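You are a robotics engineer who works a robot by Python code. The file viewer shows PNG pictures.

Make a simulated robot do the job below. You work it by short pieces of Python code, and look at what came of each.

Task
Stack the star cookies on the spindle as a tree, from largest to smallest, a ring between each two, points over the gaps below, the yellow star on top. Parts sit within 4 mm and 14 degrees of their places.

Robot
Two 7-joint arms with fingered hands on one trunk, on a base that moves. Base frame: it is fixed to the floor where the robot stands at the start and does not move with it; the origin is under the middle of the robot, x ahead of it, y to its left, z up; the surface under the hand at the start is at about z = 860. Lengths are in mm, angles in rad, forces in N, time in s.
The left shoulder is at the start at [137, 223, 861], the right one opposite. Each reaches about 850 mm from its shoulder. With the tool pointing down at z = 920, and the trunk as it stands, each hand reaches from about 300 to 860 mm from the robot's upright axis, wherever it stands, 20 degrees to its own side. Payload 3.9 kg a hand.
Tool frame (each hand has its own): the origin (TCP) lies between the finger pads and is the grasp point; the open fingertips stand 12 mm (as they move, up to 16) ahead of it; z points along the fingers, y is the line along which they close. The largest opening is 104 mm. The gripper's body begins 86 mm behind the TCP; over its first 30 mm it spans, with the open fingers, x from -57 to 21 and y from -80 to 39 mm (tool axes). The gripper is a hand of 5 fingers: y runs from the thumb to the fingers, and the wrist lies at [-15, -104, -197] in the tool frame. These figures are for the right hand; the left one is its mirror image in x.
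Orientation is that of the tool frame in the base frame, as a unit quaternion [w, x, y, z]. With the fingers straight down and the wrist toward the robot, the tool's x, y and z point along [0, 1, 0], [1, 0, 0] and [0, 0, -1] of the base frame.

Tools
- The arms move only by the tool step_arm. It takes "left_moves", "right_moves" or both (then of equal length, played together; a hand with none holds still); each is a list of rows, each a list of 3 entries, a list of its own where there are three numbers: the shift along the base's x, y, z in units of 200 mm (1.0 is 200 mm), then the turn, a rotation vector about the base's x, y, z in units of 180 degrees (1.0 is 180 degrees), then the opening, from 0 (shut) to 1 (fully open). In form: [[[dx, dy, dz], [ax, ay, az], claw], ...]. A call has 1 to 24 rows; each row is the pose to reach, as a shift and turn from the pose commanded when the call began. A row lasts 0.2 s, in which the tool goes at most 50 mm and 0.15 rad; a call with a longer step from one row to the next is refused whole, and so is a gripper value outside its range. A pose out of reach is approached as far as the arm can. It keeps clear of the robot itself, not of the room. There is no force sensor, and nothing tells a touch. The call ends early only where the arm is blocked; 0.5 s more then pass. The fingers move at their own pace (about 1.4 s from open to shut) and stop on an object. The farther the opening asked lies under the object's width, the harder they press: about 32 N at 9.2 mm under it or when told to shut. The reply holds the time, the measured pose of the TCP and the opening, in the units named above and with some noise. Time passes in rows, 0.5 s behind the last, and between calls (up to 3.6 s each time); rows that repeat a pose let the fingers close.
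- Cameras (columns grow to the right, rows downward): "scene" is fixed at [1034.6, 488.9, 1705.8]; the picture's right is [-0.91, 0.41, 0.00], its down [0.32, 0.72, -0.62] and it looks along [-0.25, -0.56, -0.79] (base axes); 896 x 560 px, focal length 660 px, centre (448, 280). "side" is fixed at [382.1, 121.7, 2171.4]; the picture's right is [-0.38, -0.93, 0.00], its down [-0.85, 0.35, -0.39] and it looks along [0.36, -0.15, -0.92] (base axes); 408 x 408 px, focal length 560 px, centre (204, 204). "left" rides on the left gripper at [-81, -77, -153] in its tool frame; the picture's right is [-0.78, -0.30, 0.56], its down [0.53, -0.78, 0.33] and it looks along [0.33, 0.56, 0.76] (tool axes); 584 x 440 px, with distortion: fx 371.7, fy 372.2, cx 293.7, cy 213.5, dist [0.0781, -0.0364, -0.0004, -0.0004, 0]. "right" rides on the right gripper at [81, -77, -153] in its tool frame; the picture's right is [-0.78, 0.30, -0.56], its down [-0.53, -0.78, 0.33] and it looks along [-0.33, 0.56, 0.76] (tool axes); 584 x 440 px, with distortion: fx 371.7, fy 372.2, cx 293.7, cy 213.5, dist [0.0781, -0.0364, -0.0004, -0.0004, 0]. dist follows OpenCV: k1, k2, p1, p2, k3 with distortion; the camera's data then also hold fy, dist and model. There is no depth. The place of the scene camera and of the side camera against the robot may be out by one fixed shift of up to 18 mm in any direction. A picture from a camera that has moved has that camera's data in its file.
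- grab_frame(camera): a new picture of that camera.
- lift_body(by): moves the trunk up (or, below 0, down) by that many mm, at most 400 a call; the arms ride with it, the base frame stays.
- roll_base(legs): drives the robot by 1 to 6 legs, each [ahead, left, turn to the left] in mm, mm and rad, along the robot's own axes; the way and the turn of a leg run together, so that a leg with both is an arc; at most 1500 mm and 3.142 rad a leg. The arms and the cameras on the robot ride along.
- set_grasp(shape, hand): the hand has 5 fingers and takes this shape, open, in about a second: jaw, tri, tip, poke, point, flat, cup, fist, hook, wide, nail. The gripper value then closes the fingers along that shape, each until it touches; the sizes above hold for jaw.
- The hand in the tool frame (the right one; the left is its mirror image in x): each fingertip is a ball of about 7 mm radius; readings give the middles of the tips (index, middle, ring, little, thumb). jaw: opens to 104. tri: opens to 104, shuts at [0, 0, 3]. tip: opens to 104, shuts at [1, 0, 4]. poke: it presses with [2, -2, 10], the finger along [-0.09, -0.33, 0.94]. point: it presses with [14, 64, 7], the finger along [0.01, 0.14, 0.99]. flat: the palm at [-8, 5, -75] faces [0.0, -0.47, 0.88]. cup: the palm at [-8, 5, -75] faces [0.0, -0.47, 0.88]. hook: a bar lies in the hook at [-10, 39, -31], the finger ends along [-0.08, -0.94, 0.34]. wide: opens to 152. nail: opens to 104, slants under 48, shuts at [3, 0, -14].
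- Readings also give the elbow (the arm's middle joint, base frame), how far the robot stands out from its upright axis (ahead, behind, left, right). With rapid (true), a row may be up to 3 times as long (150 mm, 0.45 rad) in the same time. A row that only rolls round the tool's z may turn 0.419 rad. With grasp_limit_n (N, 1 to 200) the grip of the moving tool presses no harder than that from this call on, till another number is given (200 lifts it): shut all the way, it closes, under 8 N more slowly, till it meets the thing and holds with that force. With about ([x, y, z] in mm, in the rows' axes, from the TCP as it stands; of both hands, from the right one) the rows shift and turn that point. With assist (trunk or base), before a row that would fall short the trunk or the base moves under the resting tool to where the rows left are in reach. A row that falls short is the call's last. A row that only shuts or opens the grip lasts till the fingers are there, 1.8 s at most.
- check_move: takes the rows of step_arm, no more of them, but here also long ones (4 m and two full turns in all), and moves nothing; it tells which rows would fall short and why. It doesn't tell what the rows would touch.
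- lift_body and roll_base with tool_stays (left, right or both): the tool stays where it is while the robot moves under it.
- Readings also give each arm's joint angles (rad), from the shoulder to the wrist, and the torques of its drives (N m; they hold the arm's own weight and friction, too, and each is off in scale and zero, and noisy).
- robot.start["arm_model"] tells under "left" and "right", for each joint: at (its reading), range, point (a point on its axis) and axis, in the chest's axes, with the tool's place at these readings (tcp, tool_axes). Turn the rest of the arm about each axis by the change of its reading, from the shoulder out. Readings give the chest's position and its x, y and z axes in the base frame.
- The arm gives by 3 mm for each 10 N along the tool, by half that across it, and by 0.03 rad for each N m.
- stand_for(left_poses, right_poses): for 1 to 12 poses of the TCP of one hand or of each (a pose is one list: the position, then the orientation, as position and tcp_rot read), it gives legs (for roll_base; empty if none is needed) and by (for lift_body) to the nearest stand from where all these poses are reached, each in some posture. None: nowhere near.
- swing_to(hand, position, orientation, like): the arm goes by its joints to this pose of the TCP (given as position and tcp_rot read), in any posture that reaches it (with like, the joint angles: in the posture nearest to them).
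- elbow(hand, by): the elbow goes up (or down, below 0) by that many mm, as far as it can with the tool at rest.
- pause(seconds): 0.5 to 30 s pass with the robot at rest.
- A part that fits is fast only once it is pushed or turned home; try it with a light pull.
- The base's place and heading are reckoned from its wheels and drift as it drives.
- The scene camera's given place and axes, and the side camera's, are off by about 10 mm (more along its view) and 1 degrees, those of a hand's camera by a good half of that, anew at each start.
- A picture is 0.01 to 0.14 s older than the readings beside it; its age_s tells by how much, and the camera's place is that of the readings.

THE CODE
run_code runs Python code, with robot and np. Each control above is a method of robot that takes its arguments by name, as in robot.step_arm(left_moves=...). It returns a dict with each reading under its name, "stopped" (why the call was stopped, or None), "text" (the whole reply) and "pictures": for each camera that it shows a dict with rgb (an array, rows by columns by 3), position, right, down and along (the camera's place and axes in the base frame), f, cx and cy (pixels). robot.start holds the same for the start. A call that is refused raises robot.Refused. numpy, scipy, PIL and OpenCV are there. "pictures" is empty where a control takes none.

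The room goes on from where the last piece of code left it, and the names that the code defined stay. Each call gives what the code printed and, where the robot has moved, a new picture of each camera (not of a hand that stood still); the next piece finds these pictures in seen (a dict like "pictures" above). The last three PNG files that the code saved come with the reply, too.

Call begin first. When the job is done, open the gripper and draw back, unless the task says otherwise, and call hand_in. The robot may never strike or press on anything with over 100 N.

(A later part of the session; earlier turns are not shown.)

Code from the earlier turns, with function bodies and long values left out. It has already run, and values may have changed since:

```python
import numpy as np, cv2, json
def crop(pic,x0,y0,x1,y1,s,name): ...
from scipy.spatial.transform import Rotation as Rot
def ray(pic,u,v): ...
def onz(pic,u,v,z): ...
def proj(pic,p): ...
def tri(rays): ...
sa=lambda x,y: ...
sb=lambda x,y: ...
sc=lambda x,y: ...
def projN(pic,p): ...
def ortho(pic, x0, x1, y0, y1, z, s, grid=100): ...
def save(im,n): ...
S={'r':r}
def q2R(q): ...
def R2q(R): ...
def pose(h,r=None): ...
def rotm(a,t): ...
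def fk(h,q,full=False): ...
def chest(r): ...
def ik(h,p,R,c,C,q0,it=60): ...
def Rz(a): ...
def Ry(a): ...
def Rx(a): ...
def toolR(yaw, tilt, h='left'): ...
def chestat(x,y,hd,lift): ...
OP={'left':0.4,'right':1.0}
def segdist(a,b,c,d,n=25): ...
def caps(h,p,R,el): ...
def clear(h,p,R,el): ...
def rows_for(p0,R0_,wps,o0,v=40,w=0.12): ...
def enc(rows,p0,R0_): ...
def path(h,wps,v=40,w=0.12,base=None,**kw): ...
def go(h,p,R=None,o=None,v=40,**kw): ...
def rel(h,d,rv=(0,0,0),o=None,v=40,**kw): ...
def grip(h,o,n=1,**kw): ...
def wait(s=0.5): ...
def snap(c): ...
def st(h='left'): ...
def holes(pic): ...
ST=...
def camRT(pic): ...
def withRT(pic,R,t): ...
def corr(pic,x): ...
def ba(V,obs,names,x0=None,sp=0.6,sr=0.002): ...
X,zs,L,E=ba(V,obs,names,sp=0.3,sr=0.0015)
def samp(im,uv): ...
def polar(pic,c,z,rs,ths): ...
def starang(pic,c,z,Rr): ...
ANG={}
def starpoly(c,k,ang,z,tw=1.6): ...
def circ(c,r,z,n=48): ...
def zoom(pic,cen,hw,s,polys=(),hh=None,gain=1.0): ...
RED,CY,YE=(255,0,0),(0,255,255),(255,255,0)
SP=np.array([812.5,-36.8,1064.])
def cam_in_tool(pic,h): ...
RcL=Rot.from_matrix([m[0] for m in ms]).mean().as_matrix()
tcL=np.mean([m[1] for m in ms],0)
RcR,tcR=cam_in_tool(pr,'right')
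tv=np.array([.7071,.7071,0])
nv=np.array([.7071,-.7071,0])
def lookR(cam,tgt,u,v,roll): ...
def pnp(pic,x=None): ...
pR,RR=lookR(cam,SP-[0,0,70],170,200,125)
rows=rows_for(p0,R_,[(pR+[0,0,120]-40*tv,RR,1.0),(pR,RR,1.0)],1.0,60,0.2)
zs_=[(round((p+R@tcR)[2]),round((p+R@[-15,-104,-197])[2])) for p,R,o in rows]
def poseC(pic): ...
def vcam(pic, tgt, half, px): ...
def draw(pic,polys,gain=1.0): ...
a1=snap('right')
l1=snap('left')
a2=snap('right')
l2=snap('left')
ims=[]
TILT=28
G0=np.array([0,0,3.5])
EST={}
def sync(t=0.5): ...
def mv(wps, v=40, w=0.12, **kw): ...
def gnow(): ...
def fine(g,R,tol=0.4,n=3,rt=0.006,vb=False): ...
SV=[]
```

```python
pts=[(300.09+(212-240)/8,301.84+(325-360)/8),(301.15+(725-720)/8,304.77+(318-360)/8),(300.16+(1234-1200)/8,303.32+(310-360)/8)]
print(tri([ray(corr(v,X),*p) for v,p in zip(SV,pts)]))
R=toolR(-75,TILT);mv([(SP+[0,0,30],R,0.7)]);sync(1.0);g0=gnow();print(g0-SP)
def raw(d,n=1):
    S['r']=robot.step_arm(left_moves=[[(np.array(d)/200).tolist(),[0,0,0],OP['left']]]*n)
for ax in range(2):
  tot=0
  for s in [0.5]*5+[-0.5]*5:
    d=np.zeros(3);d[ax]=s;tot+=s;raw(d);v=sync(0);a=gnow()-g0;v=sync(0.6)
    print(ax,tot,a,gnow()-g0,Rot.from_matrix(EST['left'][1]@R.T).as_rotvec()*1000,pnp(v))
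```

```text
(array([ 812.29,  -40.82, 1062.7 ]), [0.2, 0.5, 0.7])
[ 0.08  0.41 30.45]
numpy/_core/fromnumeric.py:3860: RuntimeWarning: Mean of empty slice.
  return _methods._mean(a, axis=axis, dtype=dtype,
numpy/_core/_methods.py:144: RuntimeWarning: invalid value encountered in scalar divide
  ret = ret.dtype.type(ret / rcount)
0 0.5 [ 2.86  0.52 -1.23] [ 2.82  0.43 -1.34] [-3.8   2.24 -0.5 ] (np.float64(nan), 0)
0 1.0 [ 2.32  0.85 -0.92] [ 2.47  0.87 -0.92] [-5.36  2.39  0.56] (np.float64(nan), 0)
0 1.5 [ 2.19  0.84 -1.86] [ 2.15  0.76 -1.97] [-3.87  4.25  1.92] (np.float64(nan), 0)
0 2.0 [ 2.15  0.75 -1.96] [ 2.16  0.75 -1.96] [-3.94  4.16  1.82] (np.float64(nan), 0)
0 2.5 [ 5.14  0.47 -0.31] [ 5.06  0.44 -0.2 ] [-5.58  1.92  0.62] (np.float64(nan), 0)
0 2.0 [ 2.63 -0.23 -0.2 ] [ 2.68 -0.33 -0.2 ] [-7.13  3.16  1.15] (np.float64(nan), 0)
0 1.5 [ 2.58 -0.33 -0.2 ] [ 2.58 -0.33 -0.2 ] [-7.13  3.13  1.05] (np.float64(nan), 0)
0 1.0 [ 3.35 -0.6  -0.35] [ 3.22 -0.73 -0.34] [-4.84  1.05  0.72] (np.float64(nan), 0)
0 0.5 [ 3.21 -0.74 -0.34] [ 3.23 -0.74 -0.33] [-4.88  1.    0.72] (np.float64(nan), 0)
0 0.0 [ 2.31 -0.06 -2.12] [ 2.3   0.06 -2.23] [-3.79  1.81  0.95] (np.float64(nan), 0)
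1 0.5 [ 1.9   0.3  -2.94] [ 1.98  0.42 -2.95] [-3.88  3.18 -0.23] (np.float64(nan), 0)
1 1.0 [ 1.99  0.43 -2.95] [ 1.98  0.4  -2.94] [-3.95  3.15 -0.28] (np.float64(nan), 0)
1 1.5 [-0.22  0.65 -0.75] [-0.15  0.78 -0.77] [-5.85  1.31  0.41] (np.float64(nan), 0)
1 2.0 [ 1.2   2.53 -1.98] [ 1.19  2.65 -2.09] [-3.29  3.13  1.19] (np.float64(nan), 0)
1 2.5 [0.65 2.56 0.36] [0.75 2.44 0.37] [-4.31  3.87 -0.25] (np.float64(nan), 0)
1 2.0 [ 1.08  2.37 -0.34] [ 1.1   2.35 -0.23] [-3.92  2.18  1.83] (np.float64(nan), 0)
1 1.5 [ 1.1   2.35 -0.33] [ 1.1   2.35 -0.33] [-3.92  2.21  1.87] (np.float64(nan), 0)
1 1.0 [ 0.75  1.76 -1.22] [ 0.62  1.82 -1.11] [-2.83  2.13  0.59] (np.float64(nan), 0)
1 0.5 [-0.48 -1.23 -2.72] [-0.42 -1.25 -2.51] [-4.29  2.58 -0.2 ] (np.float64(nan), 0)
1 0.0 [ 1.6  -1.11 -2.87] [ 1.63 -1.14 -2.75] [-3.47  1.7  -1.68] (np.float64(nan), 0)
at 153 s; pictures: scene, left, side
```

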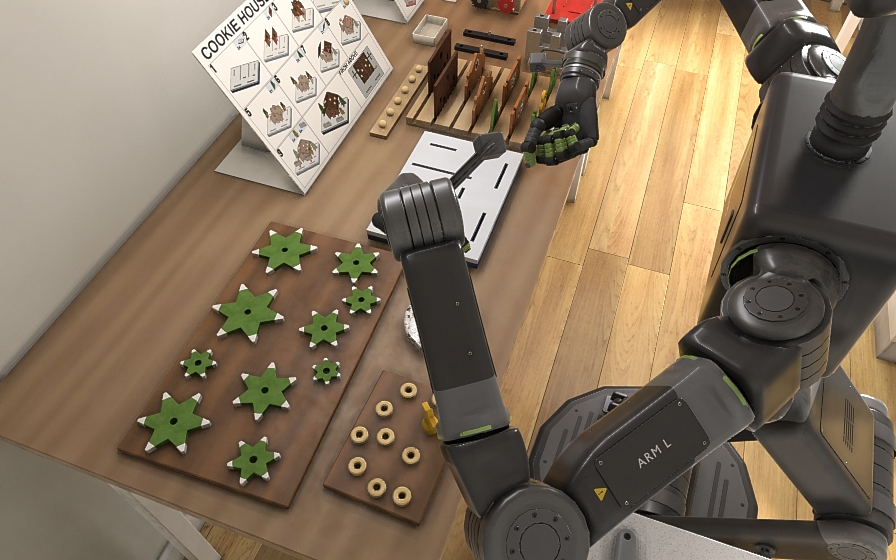

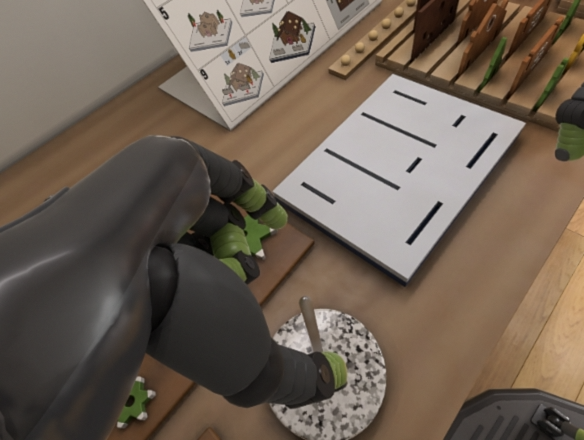

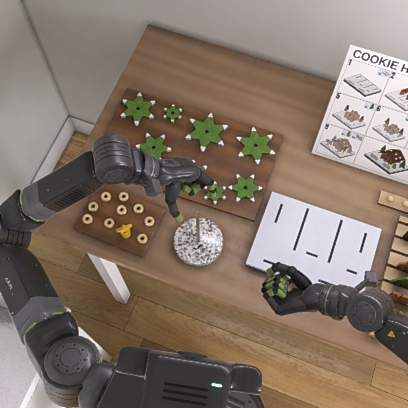

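```python
def track(a,b,box):
    x0,y0,x1,y1=box;A=cv2.cvtColor(a['rgb'],cv2.COLOR_RGB2GRAY).astype(np.float32);B=cv2.cvtColor(b['rgb'],cv2.COLOR_RGB2GRAY).astype(np.float32)
    T=A[y0:y1,x0:x1];m=cv2.matchTemplate(B[max(y0-20,0):y1+20,max(x0-20,0):x1+20],T,cv2.TM_CCOEFF_NORMED);j,i=np.unravel_index(m.argmax(),m.shape)
    W=np.array([[1,0,max(x0-20,0)+i],[0,1,max(y0-20,0)+j]],np.float32)
    try: _,W=cv2.findTransformECC(T,B,W,cv2.MOTION_TRANSLATION,(3,50,1e-5),None,3)
    except cv2.error: pass
    return np.array([W[0,2]-x0,W[1,2]-y0])
l0=sync(0.5);a0=snap('right');g0=gnow();print(proj(a0,g0+45*EST['left'][1][:,1]))
u=proj(a0,g0+45*EST['left'][1][:,1]).astype(int)
for d0 in (nv,np.array([0,0,1.]),tv):
  tot=0
  for s in [0.5]*4+[-0.5]*4:
    tot+=s;raw(d0*s);v=sync(0.5);a=snap('right')
    print(d0,tot,'stated',(gnow()-g0)@np.array([nv,tv,[0,0,1]]).T,'right px',track(a0,a,(u[0]-15,u[1]-12,u[0]+15,u[1]+25)),'ref',track(a0,a,(100,30,200,110)),'left px',track(l0,v,(297,291,314,308)))
save(a0['rgb'],'a.png')
```

```text
[117.59 315.03]
[ 0.71 -0.71  0.  ] 0.5 stated [-0.07  0.07 -0.  ] right px [ 0.01 -0.08] ref [ 0.01 -0.06] left px [ 0.13 -0.14]
[ 0.71 -0.71  0.  ] 1.0 stated [-0.14 -0.28  1.34] right px [0.13 1.36] ref [-0.   -0.05] left px [0.15 0.57]
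[ 0.71 -0.71  0.  ] 1.5 stated [0.16 1.44 0.75] right px [-1.57  1.02] ref [ 0.03 -0.02] left px [2.36 1.1 ]
[ 0.71 -0.71  0.  ] 2.0 stated [-0.19  1.46 -0.74] right px [-2.78 -0.27] ref [ 0.04 -0.06] left px [3.64 0.88]
[ 0.71 -0.71  0.  ] 1.5 stated [-0.26  1.12  2.18] right px [-0.5   0.89] ref [ 0.03 -0.03] left px [ 2.87 -0.67]
[ 0.71 -0.71  0.  ] 1.0 stated [-1.52  1.98 -0.16] right px [0.88 0.66] ref [-0.   -0.03] left px [ 1.13 -1.41]
[ 0.71 -0.71  0.  ] 0.5 stated [-1.38  0.61  1.08] right px [ 1.   -0.45] ref [-0.01 -0.02] left px [-0.44 -1.1 ]
[ 0.71 -0.71  0.  ] 0.0 stated [-1.38  0.61  1.08] right px [ 1.03 -0.43] ref [-0.   -0.05] left px [-0.44 -1.08]
[0. 0. 1.] 0.5 stated [-2.43 -0.17  1.16] right px [1.68 0.01] ref [ 0.01 -0.05] left px [-0.25 -1.84]
[0. 0. 1.] 1.0 stated [-1.09  1.94  1.77] right px [0.63 1.58] ref [ 0.01 -0.06] left px [ 1.37 -0.63]
[0. 0. 1.] 1.5 stated [-1.1   1.96  1.77] right px [0.61 1.56] ref [ 0.02 -0.05] left px [ 1.39 -0.7 ]
[0. 0. 1.] 2.0 stated [-0.19  0.95  1.58] right px [-0.02  1.64] ref [ 0.03 -0.04] left px [0.56 0.78]
[0. 0. 1.] 1.5 stated [-0.2   0.95  1.58] right px [-0.02  1.61] ref [ 0.01 -0.04] left px [0.52 0.79]
[0. 0. 1.] 1.0 stated [-1.74  1.33 -0.38] right px [0.1  0.18] ref [ 0.02 -0.03] left px [ 0.45 -0.15]
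[0. 0. 1.] 0.5 stated [-1.73  1.33 -0.37] right px [0.09 0.24] ref [-0.02 -0.04] left px [ 0.46 -0.14]
[0. 0. 1.] 0.0 stated [-1.57 -0.77 -0.81] right px [ 0.2  -1.14] ref [-0.   -0.03] left px [ 0.06 -0.79]
[0.71 0.71 0.  ] 0.5 stated [-1.93  2.4  -0.52] right px [ 1.12 -1.25] ref [ 0.03 -0.01] left px [ 0.53 -2.44]
[0.71 0.71 0.  ] 1.0 stated [-0.08  1.23 -0.63] right px [ 0.   -1.03] ref [ 0.01 -0.06] left px [ 2.19 -2.08]
[0.71 0.71 0.  ] 1.5 stated [-1.3   0.55 -0.77] right px [ 0.89 -1.18] ref [ 0.03 -0.03] left px [ 2.77 -3.85]
[0.71 0.71 0.  ] 2.0 stated [-1.31  4.07 -0.12] right px [1.88 0.11] ref [ 0.02 -0.04] left px [ 3.35 -4.88]
[0.71 0.71 0.  ] 1.5 stated [-0.94  3.32  1.23] right px [0.96 0.26] ref [ 0.03 -0.06] left px [ 2.31 -2.61]
[0.71 0.71 0.  ] 1.0 stated [-0.32  0.75  0.48] right px [0.29 0.35] ref [ 0.01 -0.06] left px [ 1.58 -1.13]
[0.71 0.71 0.  ] 0.5 stated [-2.08  1.4   0.4 ] right px [ 1.17 -0.48] ref [ 0.01 -0.05] left px [ 0.43 -2.01]
[0.71 0.71 0.  ] 0.0 stated [-0.18  0.46  0.62] right px [ 0.51 -0.35] ref [ 0.01 -0.06] left px [-0.29 -0.51]
at 178 s; pictures: scene, side, a.png
```

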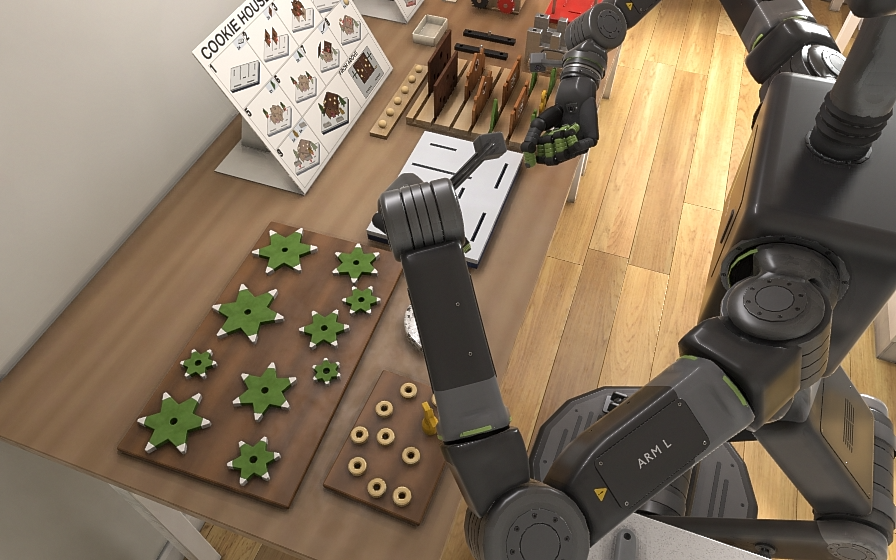

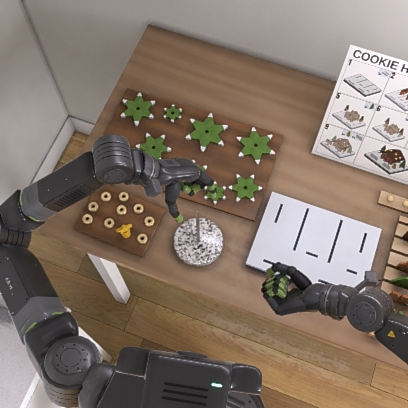

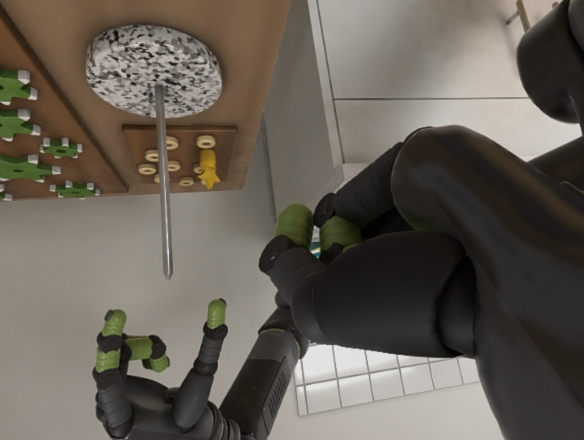

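```python
SP=np.array([812.3,-40.3,1064.])
def sync(t=0.5,gain=0.35):
    if t: wait(t)
    v=snap('left');p,R=poseC(v);p0,R_=EST['left']
    if np.linalg.norm(p-p0)>6: print('far from reckoning',p-p0);gain=1
    EST['left']=(p0+gain*(p-p0),Rot.from_rotvec(gain*Rot.from_matrix(R@R_.T).as_rotvec()).as_matrix()@R_);S['v']=v;return v
def gC(v): p,R=poseC(v);return p+R@G0
def notchyaw(a,near): return near+((a+30-near+30)%60-30)
k='A';yaw=notchyaw(ANG[k],-62);R=toolR(yaw,TILT);print(yaw)
mv([(SP+[0,0,60],EST['left'][1],0.75),([*ST[k],1090],R,0.75),([*ST[k],980],R,0.75)]);sync();st()
r=robot.elbow(hand='left',by=60);S['r']=r;print(r['stopped']);sync();st()
mv([([*ST[k],915],R,0.75)],v=20);v=sync();st();print(gC(v),S['r']['left_fingertips'])
vc=corr(v,X);g=gC(v)
save(zoom(vc,[*ST[k],zs],150,3.5,[(starpoly(ST[k],k,ANG[k],zs),RED),(np.array([g,g+[0,0,100]]),CY)]+[(poseC(v)[0]+poseC(v)[1]@np.array(S['r']['left_fingertips'][j]),RED) for j in (0,4)],hh=130),'a.png')
```

```text
-64.92009979123907
far from reckoning [-18.18   8.65 112.35]
left [1066.5 -167.  1095.6] w 78.4 q [ 1.74  0.35 -0.85  0.19  1.52 -1.41 -0.34] el [863.0, 130.0, 1206.7] chest [395.0, 167.1, 1158.0] {'fore': 172, 'wrist': 278, 'cam': 275, 'hand': 277}
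None
left [1066.5 -167.  1095.6] w 78.4 q [ 1.74  0.35 -0.85  0.19  1.52 -1.41 -0.34] el [863.0, 130.0, 1206.7] chest [394.9, 167.0, 1158.0] {'fore': 172, 'wrist': 278, 'cam': 275, 'hand': 277}
far from reckoning [-7.5   7.16 68.62]
left [1076.4 -169.3  986.2] w 78.4 q [ 1.61  0.29 -0.87  0.03  1.61 -1.27 -0.54] el [859.2, 115.5, 1167.9] chest [395.0, 166.8, 1160.6] {'fore': 134, 'wrist': 261, 'cam': 225, 'hand': 270}
[1076.53 -170.01  983.61] [[0.1, 45.3, 3.5], [9.8, -4.2, -47.2], [24.8, -7.2, -54.9], [36.8, -8.0, -62.2], [0.9, -47.0, 3.2]]
at 185 s; pictures: scene, left, side, a.png
```

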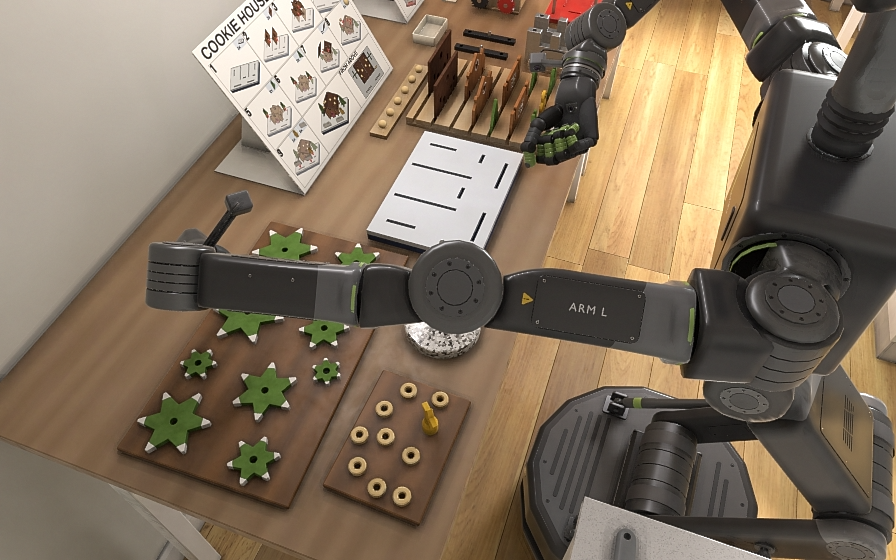

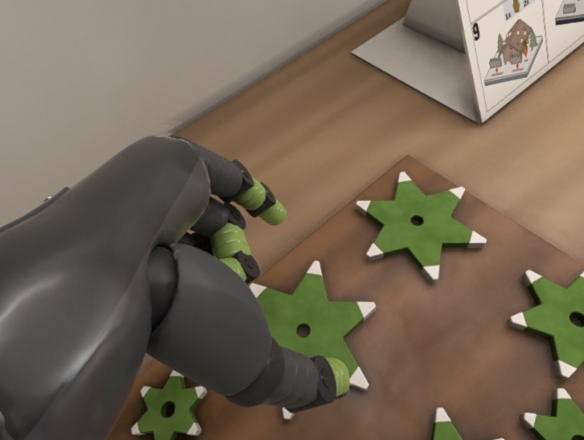

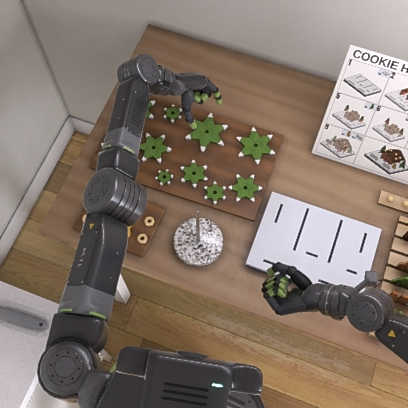

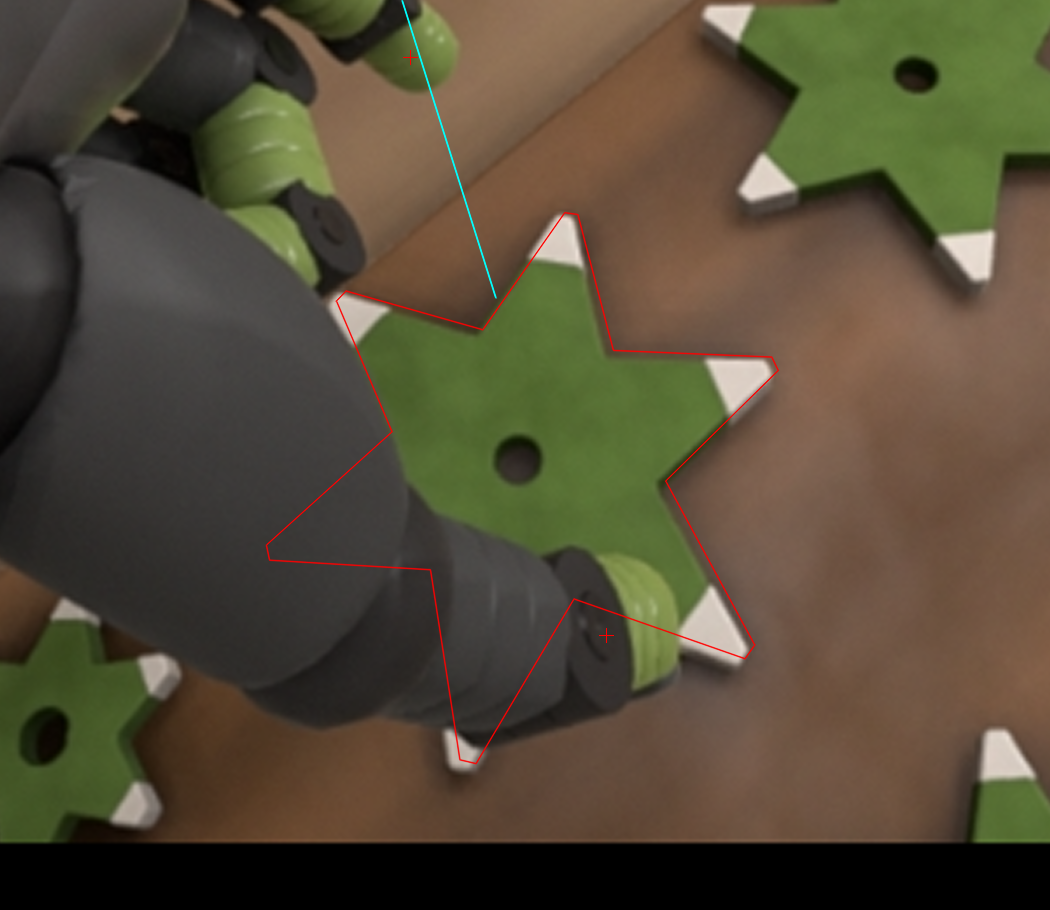

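```python
p0,R_=EST['left'];rows=rows_for(p0,R_,[(p0-[0,0,70],R_,0.75)],0.75)
print(robot.check_move(left_moves=enc(rows,p0,R_))['text'])
def simpath(wps):
    c,C=chest(S['r']);q=np.array(S['r']['left_joint angles']);p0,R_=EST['left']
    W=[(np.array(a[0],float)-a[1]@G0,a[1],0.5) for a in wps];out=[]
    for p,R,o in rows_for(p0,R_,W,0.5,40,0.15):
        q,e,mg,el=ik('left',p,R,c,C,q,10);out.append((e,mg,el,clear('left',p,R,el),q))
    return out
def simrep(wps):
    o=simpath(wps);print('maxerr %.3f margin %.2f'%(max(a[0] for a in o),min(a[1] for a in o)),'elbow z',round(min(a[2][2] for a in o)),{k:min(a[3][k] for a in o) for k in o[0][3]},'q',o[-1][4])
    p0,R_=EST['left'];W=[(np.array(a[0],float)-a[1]@G0,a[1],0.5) for a in wps]
    rows=rows_for(p0,R_,W,0.5,400,1.0);print(robot.check_move(left_moves=enc(rows,p0,R_))['text'].split('\n')[0])
R=toolR(-4.9,TILT)
wps=[([1060,-150,1010],toolR(-45,TILT),0.75),([*ST[k],1000],R,0.75),([*ST[k],915],R,0.75)]
simrep(wps+[([*ST[k],877],R,0.75)])
```

```text
left hand would fall short: row 2 (row 2: the arm is stretched; short by 12.0 mm and 0.0 rad; the last pose is in reach with the trunk moved by -150.0 mm; with assist the robot looks for a place from which the rows are in reach)
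left fingertips at the last pose, as now bent (base frame): [[1093.0, -213.0, 913.0], [1100.0, -154.0, 954.0], [1115.0, -144.0, 953.0], [1128.0, -137.0, 954.0], [1054.0, -129.0, 913.0]]
maxerr 3.768 margin 0.00 elbow z 1367 {'fore': 51, 'wrist': 129, 'cam': 162, 'hand': 213} q [ 2.97 -0.4  -0.74  0.03  1.75 -1.76 -3.  ]
every row is in reach
at 185 s; pictures: scene, side
```

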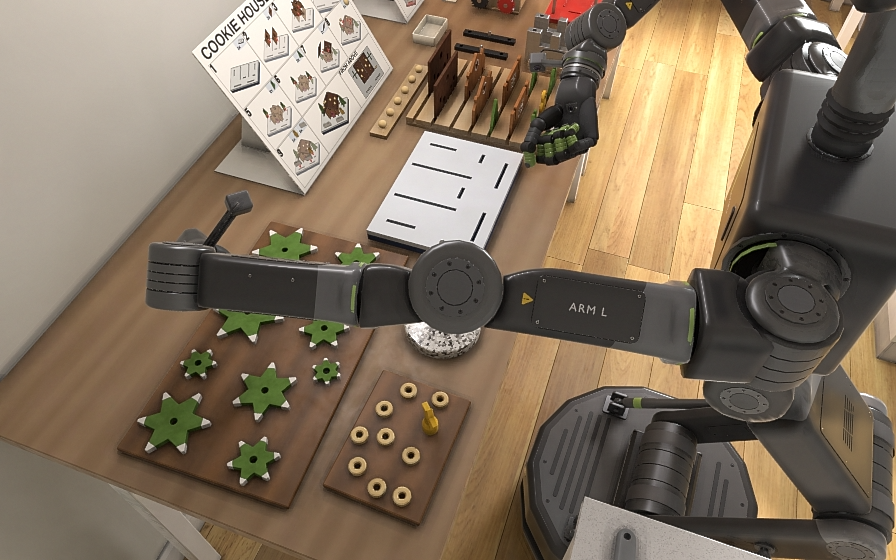

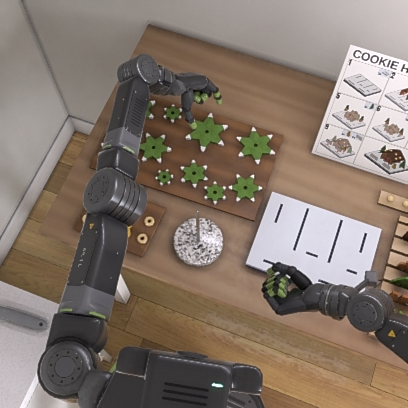

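```python
def path(h,wps,v=40,w=0.12,base=None,**kw):
    p0,R_=base or pose(h);rows=rows_for(p0,R_,wps,OP[h],v,w)
    while rows:
        ch,rows=rows[:24],rows[24:]
        r=robot.step_arm(**{h+'_moves':enc(ch,p0,R_)},**kw);S['r']=r;OP[h]=ch[-1][2]
        if 'short' in r['text'] and not r['stopped']: r['stopped']=[l for l in r['text'].split('\n') if 'short' in l]
        if np.linalg.norm(pose(h)[0]-ch[-1][0])>15 and not r['stopped']: r['stopped']='off by %s'%(pose(h)[0]-ch[-1][0])
        if r['stopped']: print('STOPPED',r['stopped']);return r
        p0,R_=ch[-1][:2]
    return r
mv(wps[:1],v=25);sync(gain=1);st()
mv(wps[1:2]);sync(gain=0.7);st()
r=robot.elbow(hand='left',by=60);S['r']=r;sync();st()
mv(wps[2:],v=20);v=sync();st();print(gC(v),S['r']['left_fingertips'])
def tips(v): p,R=poseC(v);return [p+R@np.array(v['r']['left_fingertips'][j]) for j in (0,4)]
vc=corr(v,X);g=gC(v)
save(zoom(vc,[*ST[k],zs],150,3.5,[(starpoly(ST[k],k,ANG[k],zs),RED),(np.array([g,g+[0,0,100]]),CY)]+[(t,RED) for t in tips(v)],hh=130),'a.png')
```

```text
left [1057.3 -150.6 1013.9] w 78.4 q [ 1.3   0.69 -0.83  1.1   1.31 -1.15  0.42] el [900.3, 239.4, 1088.8] chest [394.1, 168.0, 1158.3] {'fore': 186, 'wrist': 214, 'cam': 201, 'hand': 227}
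left [1081.7 -176.7 1002.1] w 78.4 q [ 1.32  0.62 -0.97  1.24  0.71 -1.24  1.4 ] el [893.5, 218.0, 1082.5] chest [395.8, 166.4, 1157.9] {'fore': 123, 'wrist': 156, 'cam': 203, 'hand': 212}
left [1082.  -176.4 1002.1] w 78.4 q [ 1.57  0.69 -1.43  1.24  0.94 -1.07  1.57] el [904.3, 229.9, 1145.1] chest [393.9, 167.1, 1160.1] {'fore': 136, 'wrist': 156, 'cam': 203, 'hand': 212}
left [1087.  -180.2  919.4] w 78.4 q [ 1.44  0.67 -1.47  1.19  0.85 -0.93  1.64] el [900.4, 224.7, 1112.6] chest [393.9, 167.1, 1159.9] {'fore': 112, 'wrist': 134, 'cam': 173, 'hand': 217}
[1086.19 -178.48  916.16] [[0.1, 45.3, 3.5], [9.8, -4.2, -47.2], [24.8, -7.2, -54.9], [36.8, -8.0, -62.2], [0.9, -47.0, 3.2]]
at 194 s; pictures: scene, left, side, a.png
```

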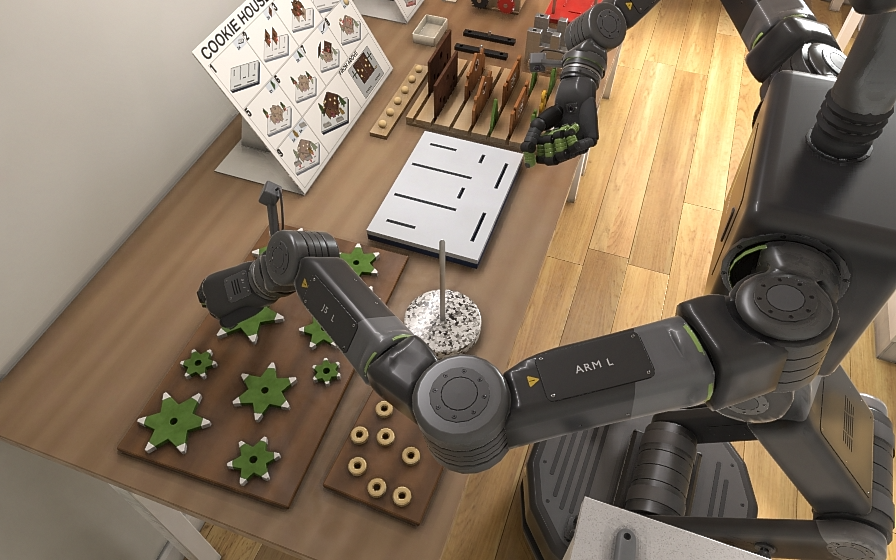

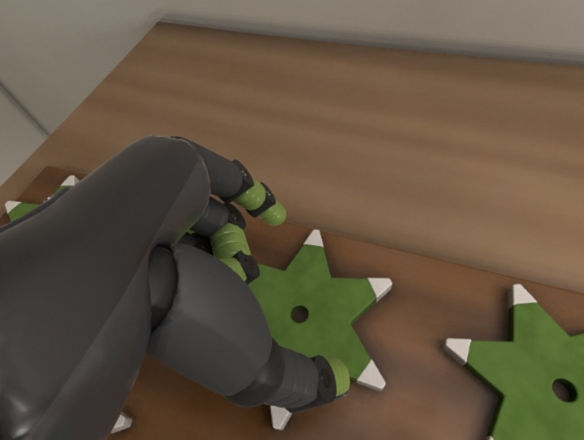

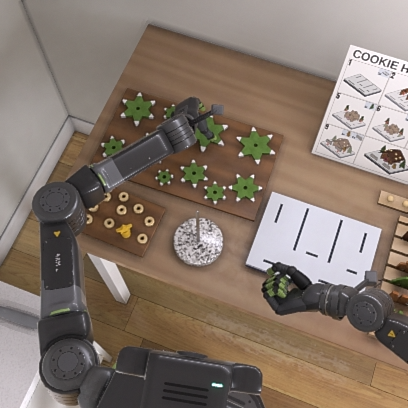

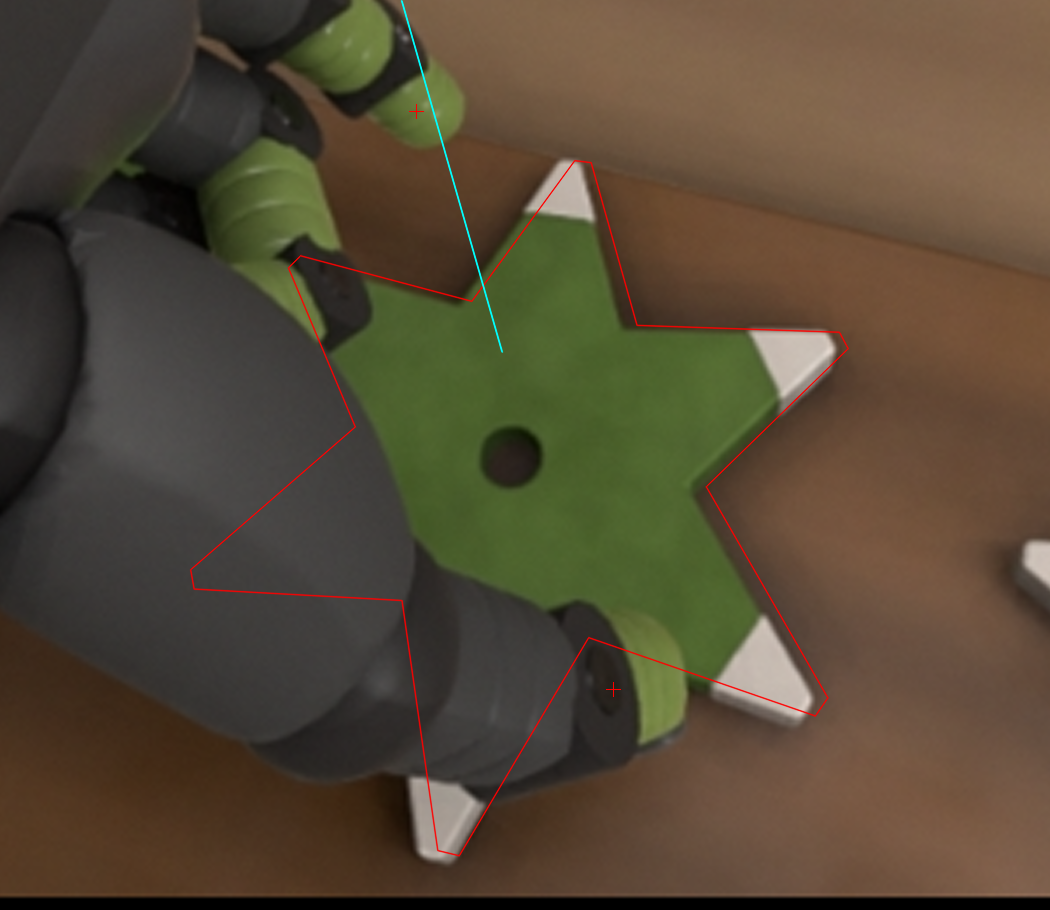

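```python
G0=np.array([-1.4,-0.3,4.5])
def nearhole(v,p):
    u=proj(corr(v,X),p);hs=holes(v)
    if not hs: return None
    h=min(hs,key=lambda h:np.hypot(h[0]-u[0],h[1]-u[1]))
    return h if np.hypot(h[0]-u[0],h[1]-u[1])<25 else None
h=nearhole(v,[*ST[k],zs]);ph=onz(corr(v,X),h[0],h[1],zs);print(ph,gC(v),gnow())
tgt=gnow()+(ph-gC(v));print(tgt)
mv([([tgt[0],tgt[1],892],R,0.75)],v=10);v0=sync();st()
h=nearhole(v0,[*ST[k],zs]);ph=onz(corr(v0,X),h[0],h[1],zs);print(ph-gC(v0),gnow())
tgt=0.5*tgt+0.5*(gnow()+(ph-gC(v0)))
DS=[]
for z in (884,881,879,877.5,876):
    mv([([tgt[0],tgt[1],z],R,0.75)],v=3);v=sync(gain=0);h=nearhole(v,[*ST[k],zs]);DS.append(v)
    print(z,gC(v),np.array(h),np.array(S['r']['left_joint torques']),[S['r']['left_fingertips'][j] for j in (0,4)],track(v0,v,(252,186,280,216)),track(v0,v,(300,360,335,398)))
save(zoom(corr(v,X),(300,290),130,4,[(t,RED) for t in tips(v)],hh=125),'a.png')
```

```text
[1084.7  -174.95  878.02] [1085.75 -180.16  915.94] [1084.33 -179.31  915.18]
[1083.29 -174.1   877.26]
left [1083.8 -171.4  895.5] w 78.4 q [ 1.39  0.68 -1.47  1.2   0.8  -0.91  1.68] el [901.5, 231.9, 1098.3] chest [393.9, 167.1, 1159.9] {'fore': 109, 'wrist': 128, 'cam': 162, 'hand': 211}
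[  1.48  -1.71 -13.4 ] [1083.47 -174.41  891.8 ]
884 [1083.85 -175.2   885.09] [303.72 285.29 295.28] [20.    0.76  8.72  2.12 -0.45  0.89 -0.05] [[0.1, 45.3, 3.5], [0.9, -47.0, 3.2]] [ 0.02 -0.02] [-0.16  0.01]
881 [1082.09 -175.99  881.23] [302.29 282.6  309.26] [19.73  0.57  8.48  2.15 -0.37  0.88 -0.07] [[0.1, 45.3, 3.5], [0.9, -47.0, 3.2]] [ 0.02 -0.01] [-0.14 -0.03]
879 [1083.16 -175.92  879.2 ] [302.78 280.89 310.17] [19.11 -0.06  8.63  2.49 -0.43  0.91 -0.05] [[0.1, 45.3, 3.5], [0.9, -47.0, 3.2]] [ 0.03 -0.01] [-0.17 -0.06]
877.5 [1083.35 -174.58  878.94] [303.09 279.5  312.73] [17.36  1.04  7.43  1.59 -0.21  0.45 -0.2 ] [[0.1, 45.3, 3.5], [-1.7, -46.5, 2.5]] [ 0.46 -0.33] [ 1.28 -0.2 ]
876 [1082.   -174.2   878.65] [302.62 278.05 312.1 ] [15.09  0.94  6.39  2.59 -0.19  0.37 -0.16] [[-0.5, 40.7, 4.5], [-0.8, -42.3, 3.3]] [2.13 3.27] [-0.31 -7.26]
at 202 s; pictures: scene, left, side, a.png
```

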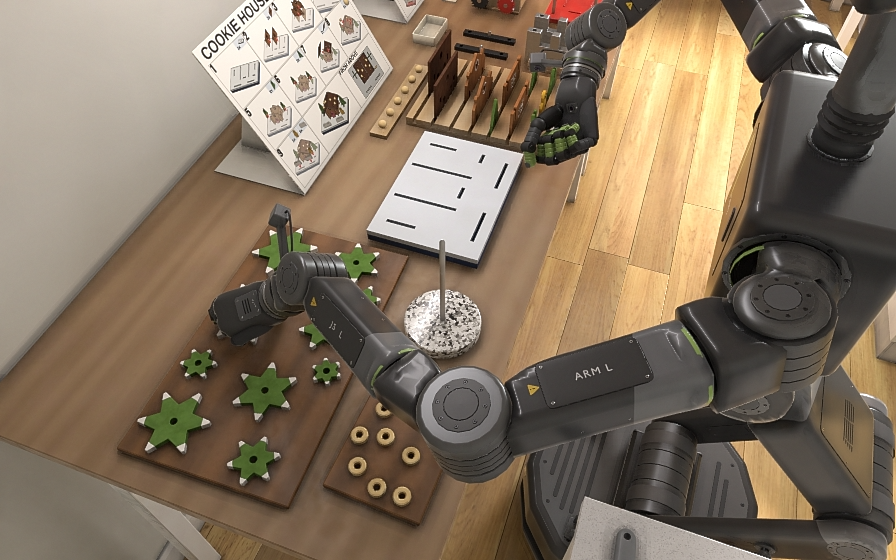

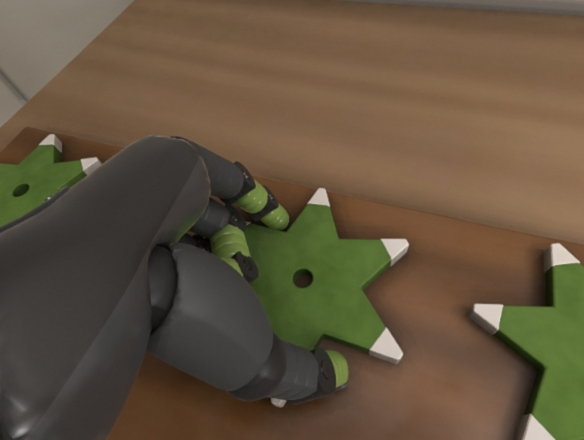

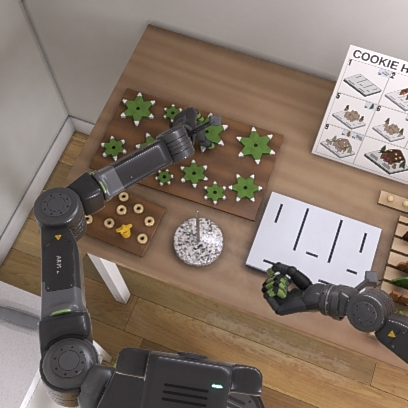

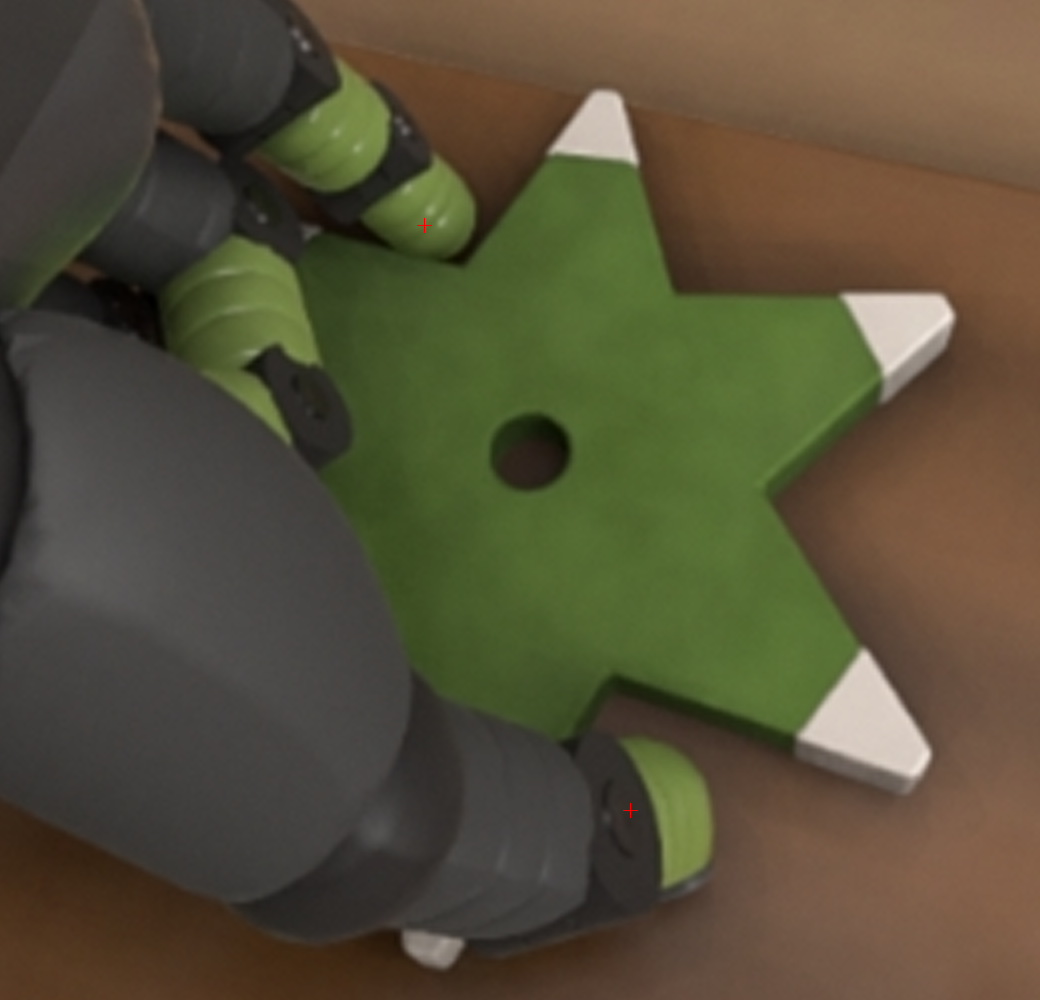

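```python
def tq(): return np.array(S['r']['left_joint torques'])
def ft(): return np.array([S['r']['left_fingertips'][j] for j in (0,4)])
mv([([tgt[0],tgt[1],878.3],R,0.75)],v=3);v=sync(gain=0);print(tq(),ft().ravel(),S['r']['left_width'])
r=grip('left',0.0,grasp_limit_n=6);print(r['text'][-200:]);v=sync(gain=0);print(tq(),ft().ravel(),S['r']['left_width'],nearhole(v,[*ST[k],zs]));va=v
mv([([tgt[0],tgt[1],900],R,0)],v=6);v=sync();print(tq(),ft().ravel(),S['r']['left_width'],nearhole(v,gC(v)))
save(np.hstack([zoom(a,(310,290),110,3.5,hh=125) for a in (va,v)]),'a.png')
```

```text
[18.44  0.69  8.17  2.2  -0.33  0.84 -0.13] [ -0.1  44.8   4.5   0.1 -44.4   2.9] 74.6
ading: [403.6, 155.5, -0.822]
stands out: [745.0, 381.0, 481.0, 556.0]
chest position: [395.3, 167.6, 1159.7]
chest axes: [[0.6816, -0.7299, -0.0523], [0.7309, 0.6825, 0.0], [0.0357, -0.0382, 0.9986]]
[17.68  1.02  8.02  2.84 -0.24  0.72 -0.13] [ -0.2  36.4   4.1  -1.2 -38.6   3.2] 60.9 (np.float64(299.74625914659214), np.float64(284.32346049494373), np.float64(315.9220779220779))
[19.28  0.05  8.65  2.2  -0.48  0.96 -0.06] [  0.3  34.3   3.8   0.2 -38.8   3.8] 60.7 (np.float64(299.93618898693177), np.float64(284.7538739342492), np.float64(304.5238095238095))
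at 206 s; pictures: scene, left, side, a.png
```

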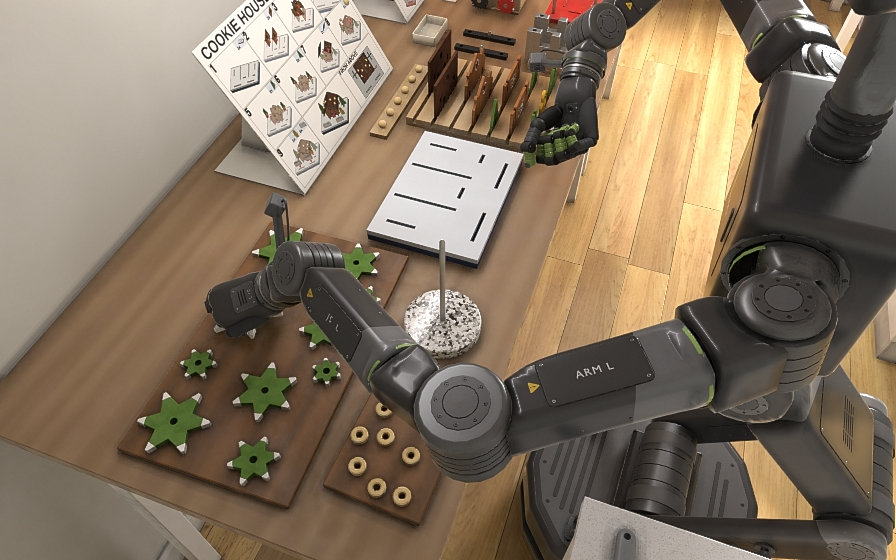

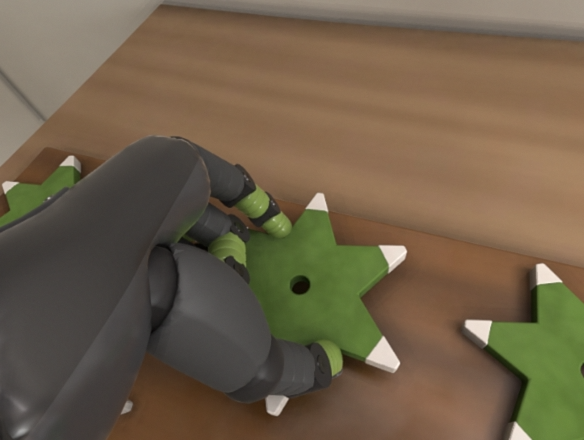

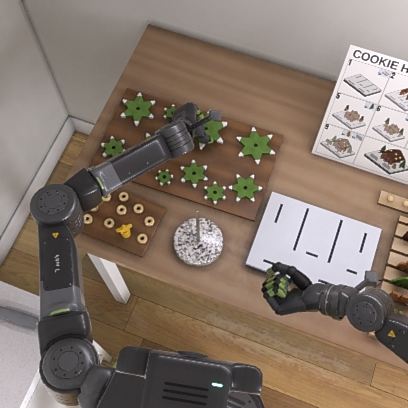

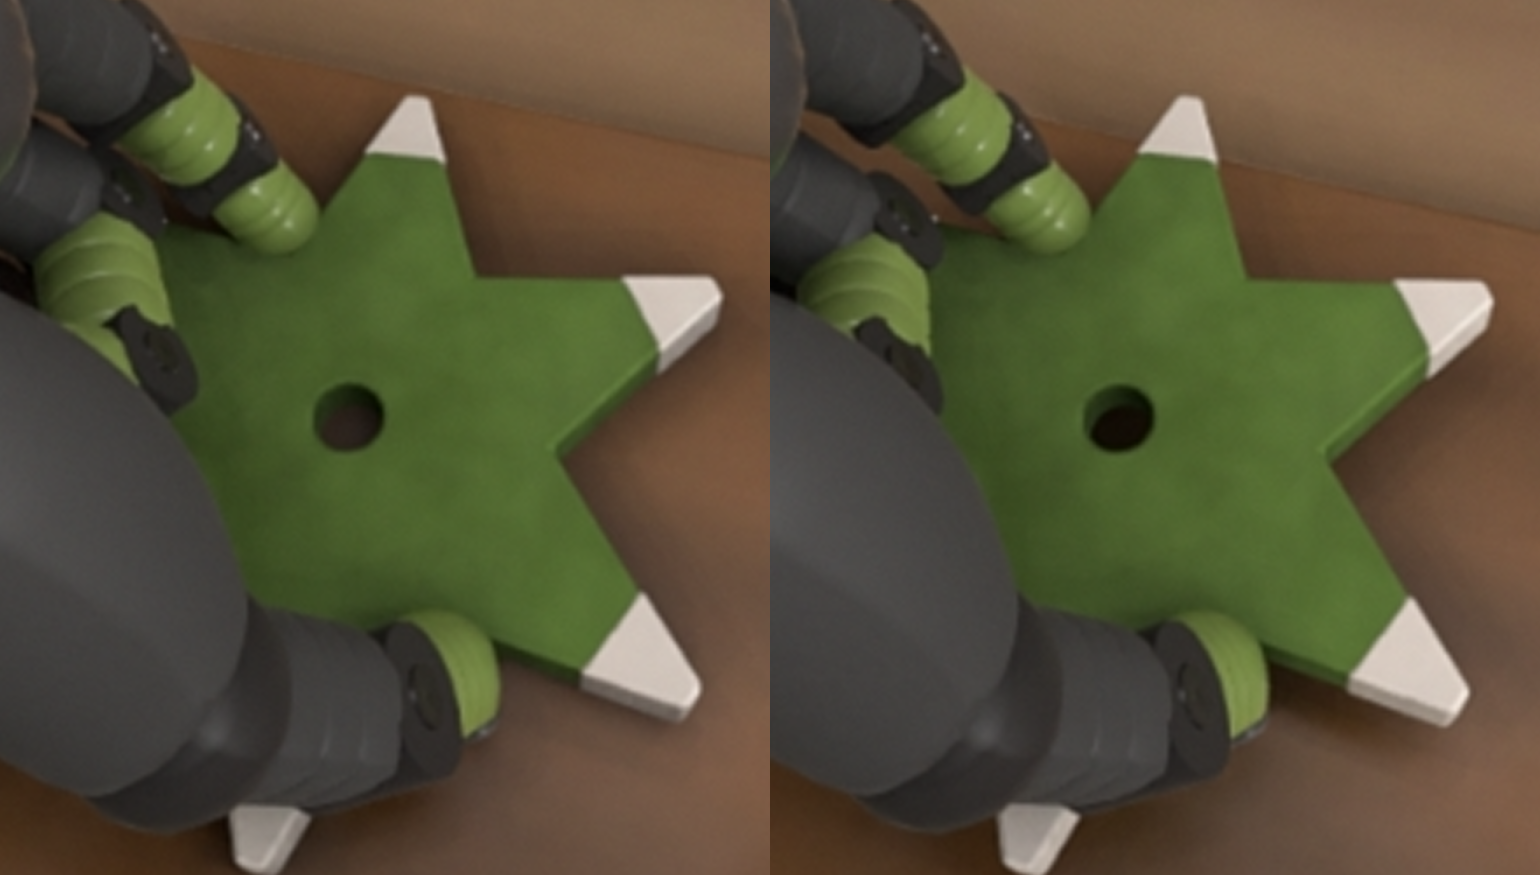

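```python
YA,YB=-55,-85
Rp=toolR(YA,TILT)
mv([([tgt[0],tgt[1],960],R,0,20),([1030,-140,1100],toolR(-20,TILT),0),([SP[0],SP[1],1100],Rp,0),([SP[0],SP[1],1082],Rp,0,10)],v=35);v=sync();a=snap('right');st()
h=nearhole(v,gC(v));print(h,gC(v),gnow(),ft().ravel())
save(np.hstack([draw(vcam(a,SP,(70,50),6),[(SP,RED),(gC(v),CY)],1.3),zoom(corr(v,X),(300,290),50,6,[(SP,RED),(gC(v),CY)])]),'a.png')
```

```text
left [ 815.3  -40.9 1083.1] w 58.2 q [ 1.65  1.19 -1.26  2.16  1.53 -1.09  1.05] el [896.8, 390.5, 1168.6] chest [393.5, 168.2, 1158.7] {'fore': 183, 'wrist': 96, 'cam': 174, 'hand': 24}
None [ 813.41  -42.65 1079.83] [ 812.69  -41.12 1081.24] [ -0.4  35.4   4.3   0.9 -38.1   3.5]
at 212 s; pictures: scene, left, side, a.png
```

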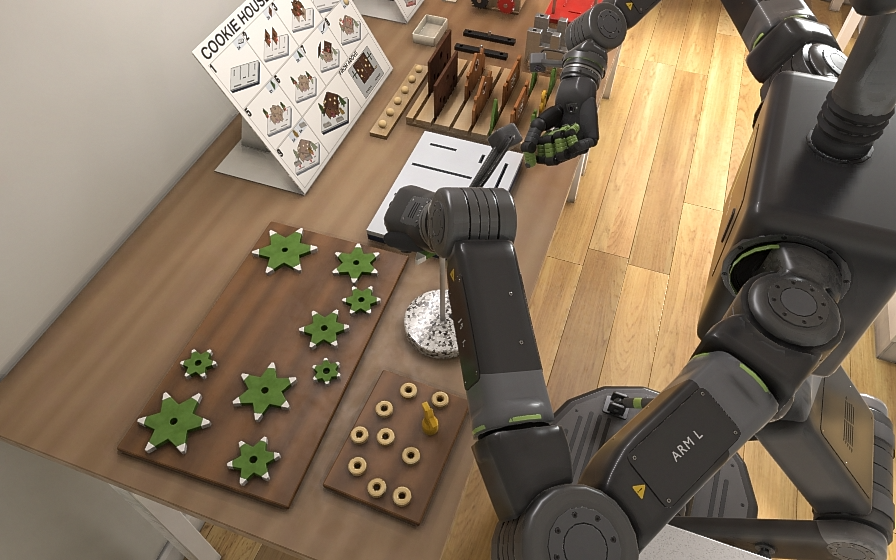

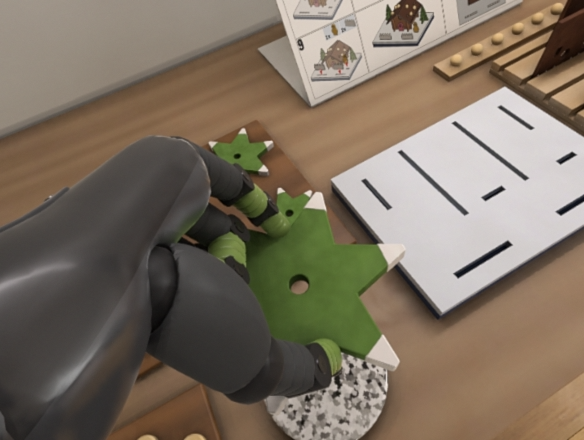

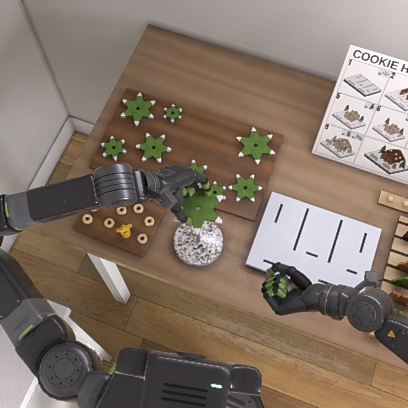

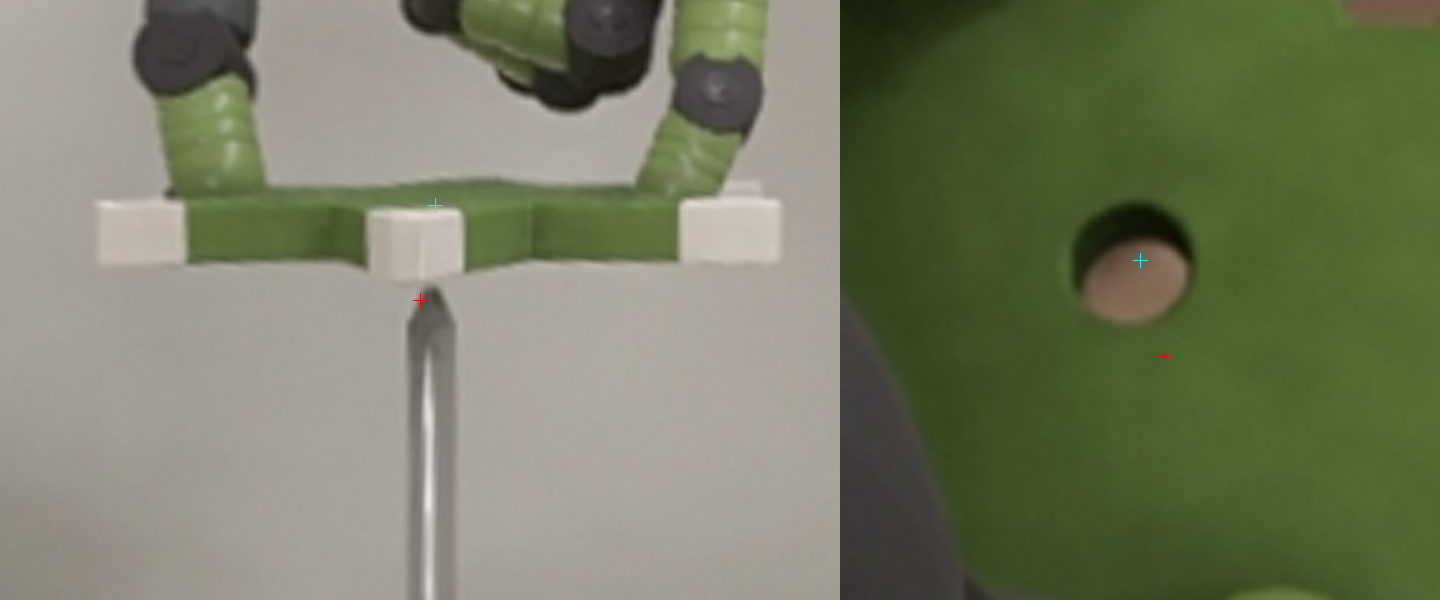

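```python
def both(name='a.png',cen=None,half=(70,50)):
    v=S['v'];a=snap('right');cen=SP if cen is None else cen
    A=draw(vcam(a,cen,half,300/half[1]),[],1.3);B=zoom(v,(300,285),30,10,gain=1.3);im=np.hstack([A,B])
    if name: save(im,name)
    return im
mv([([SP[0],SP[1],1074],Rp,0)],v=3);v=sync();print(gC(v),tq());i1=both(None)
save(i1,'a.png')
```

```text
[ 811.82  -41.88 1074.66] [11.09 -1.05  8.69  0.38 -0.1   1.28 -0.07]
at 213 s; pictures: scene, left, side, a.png
```

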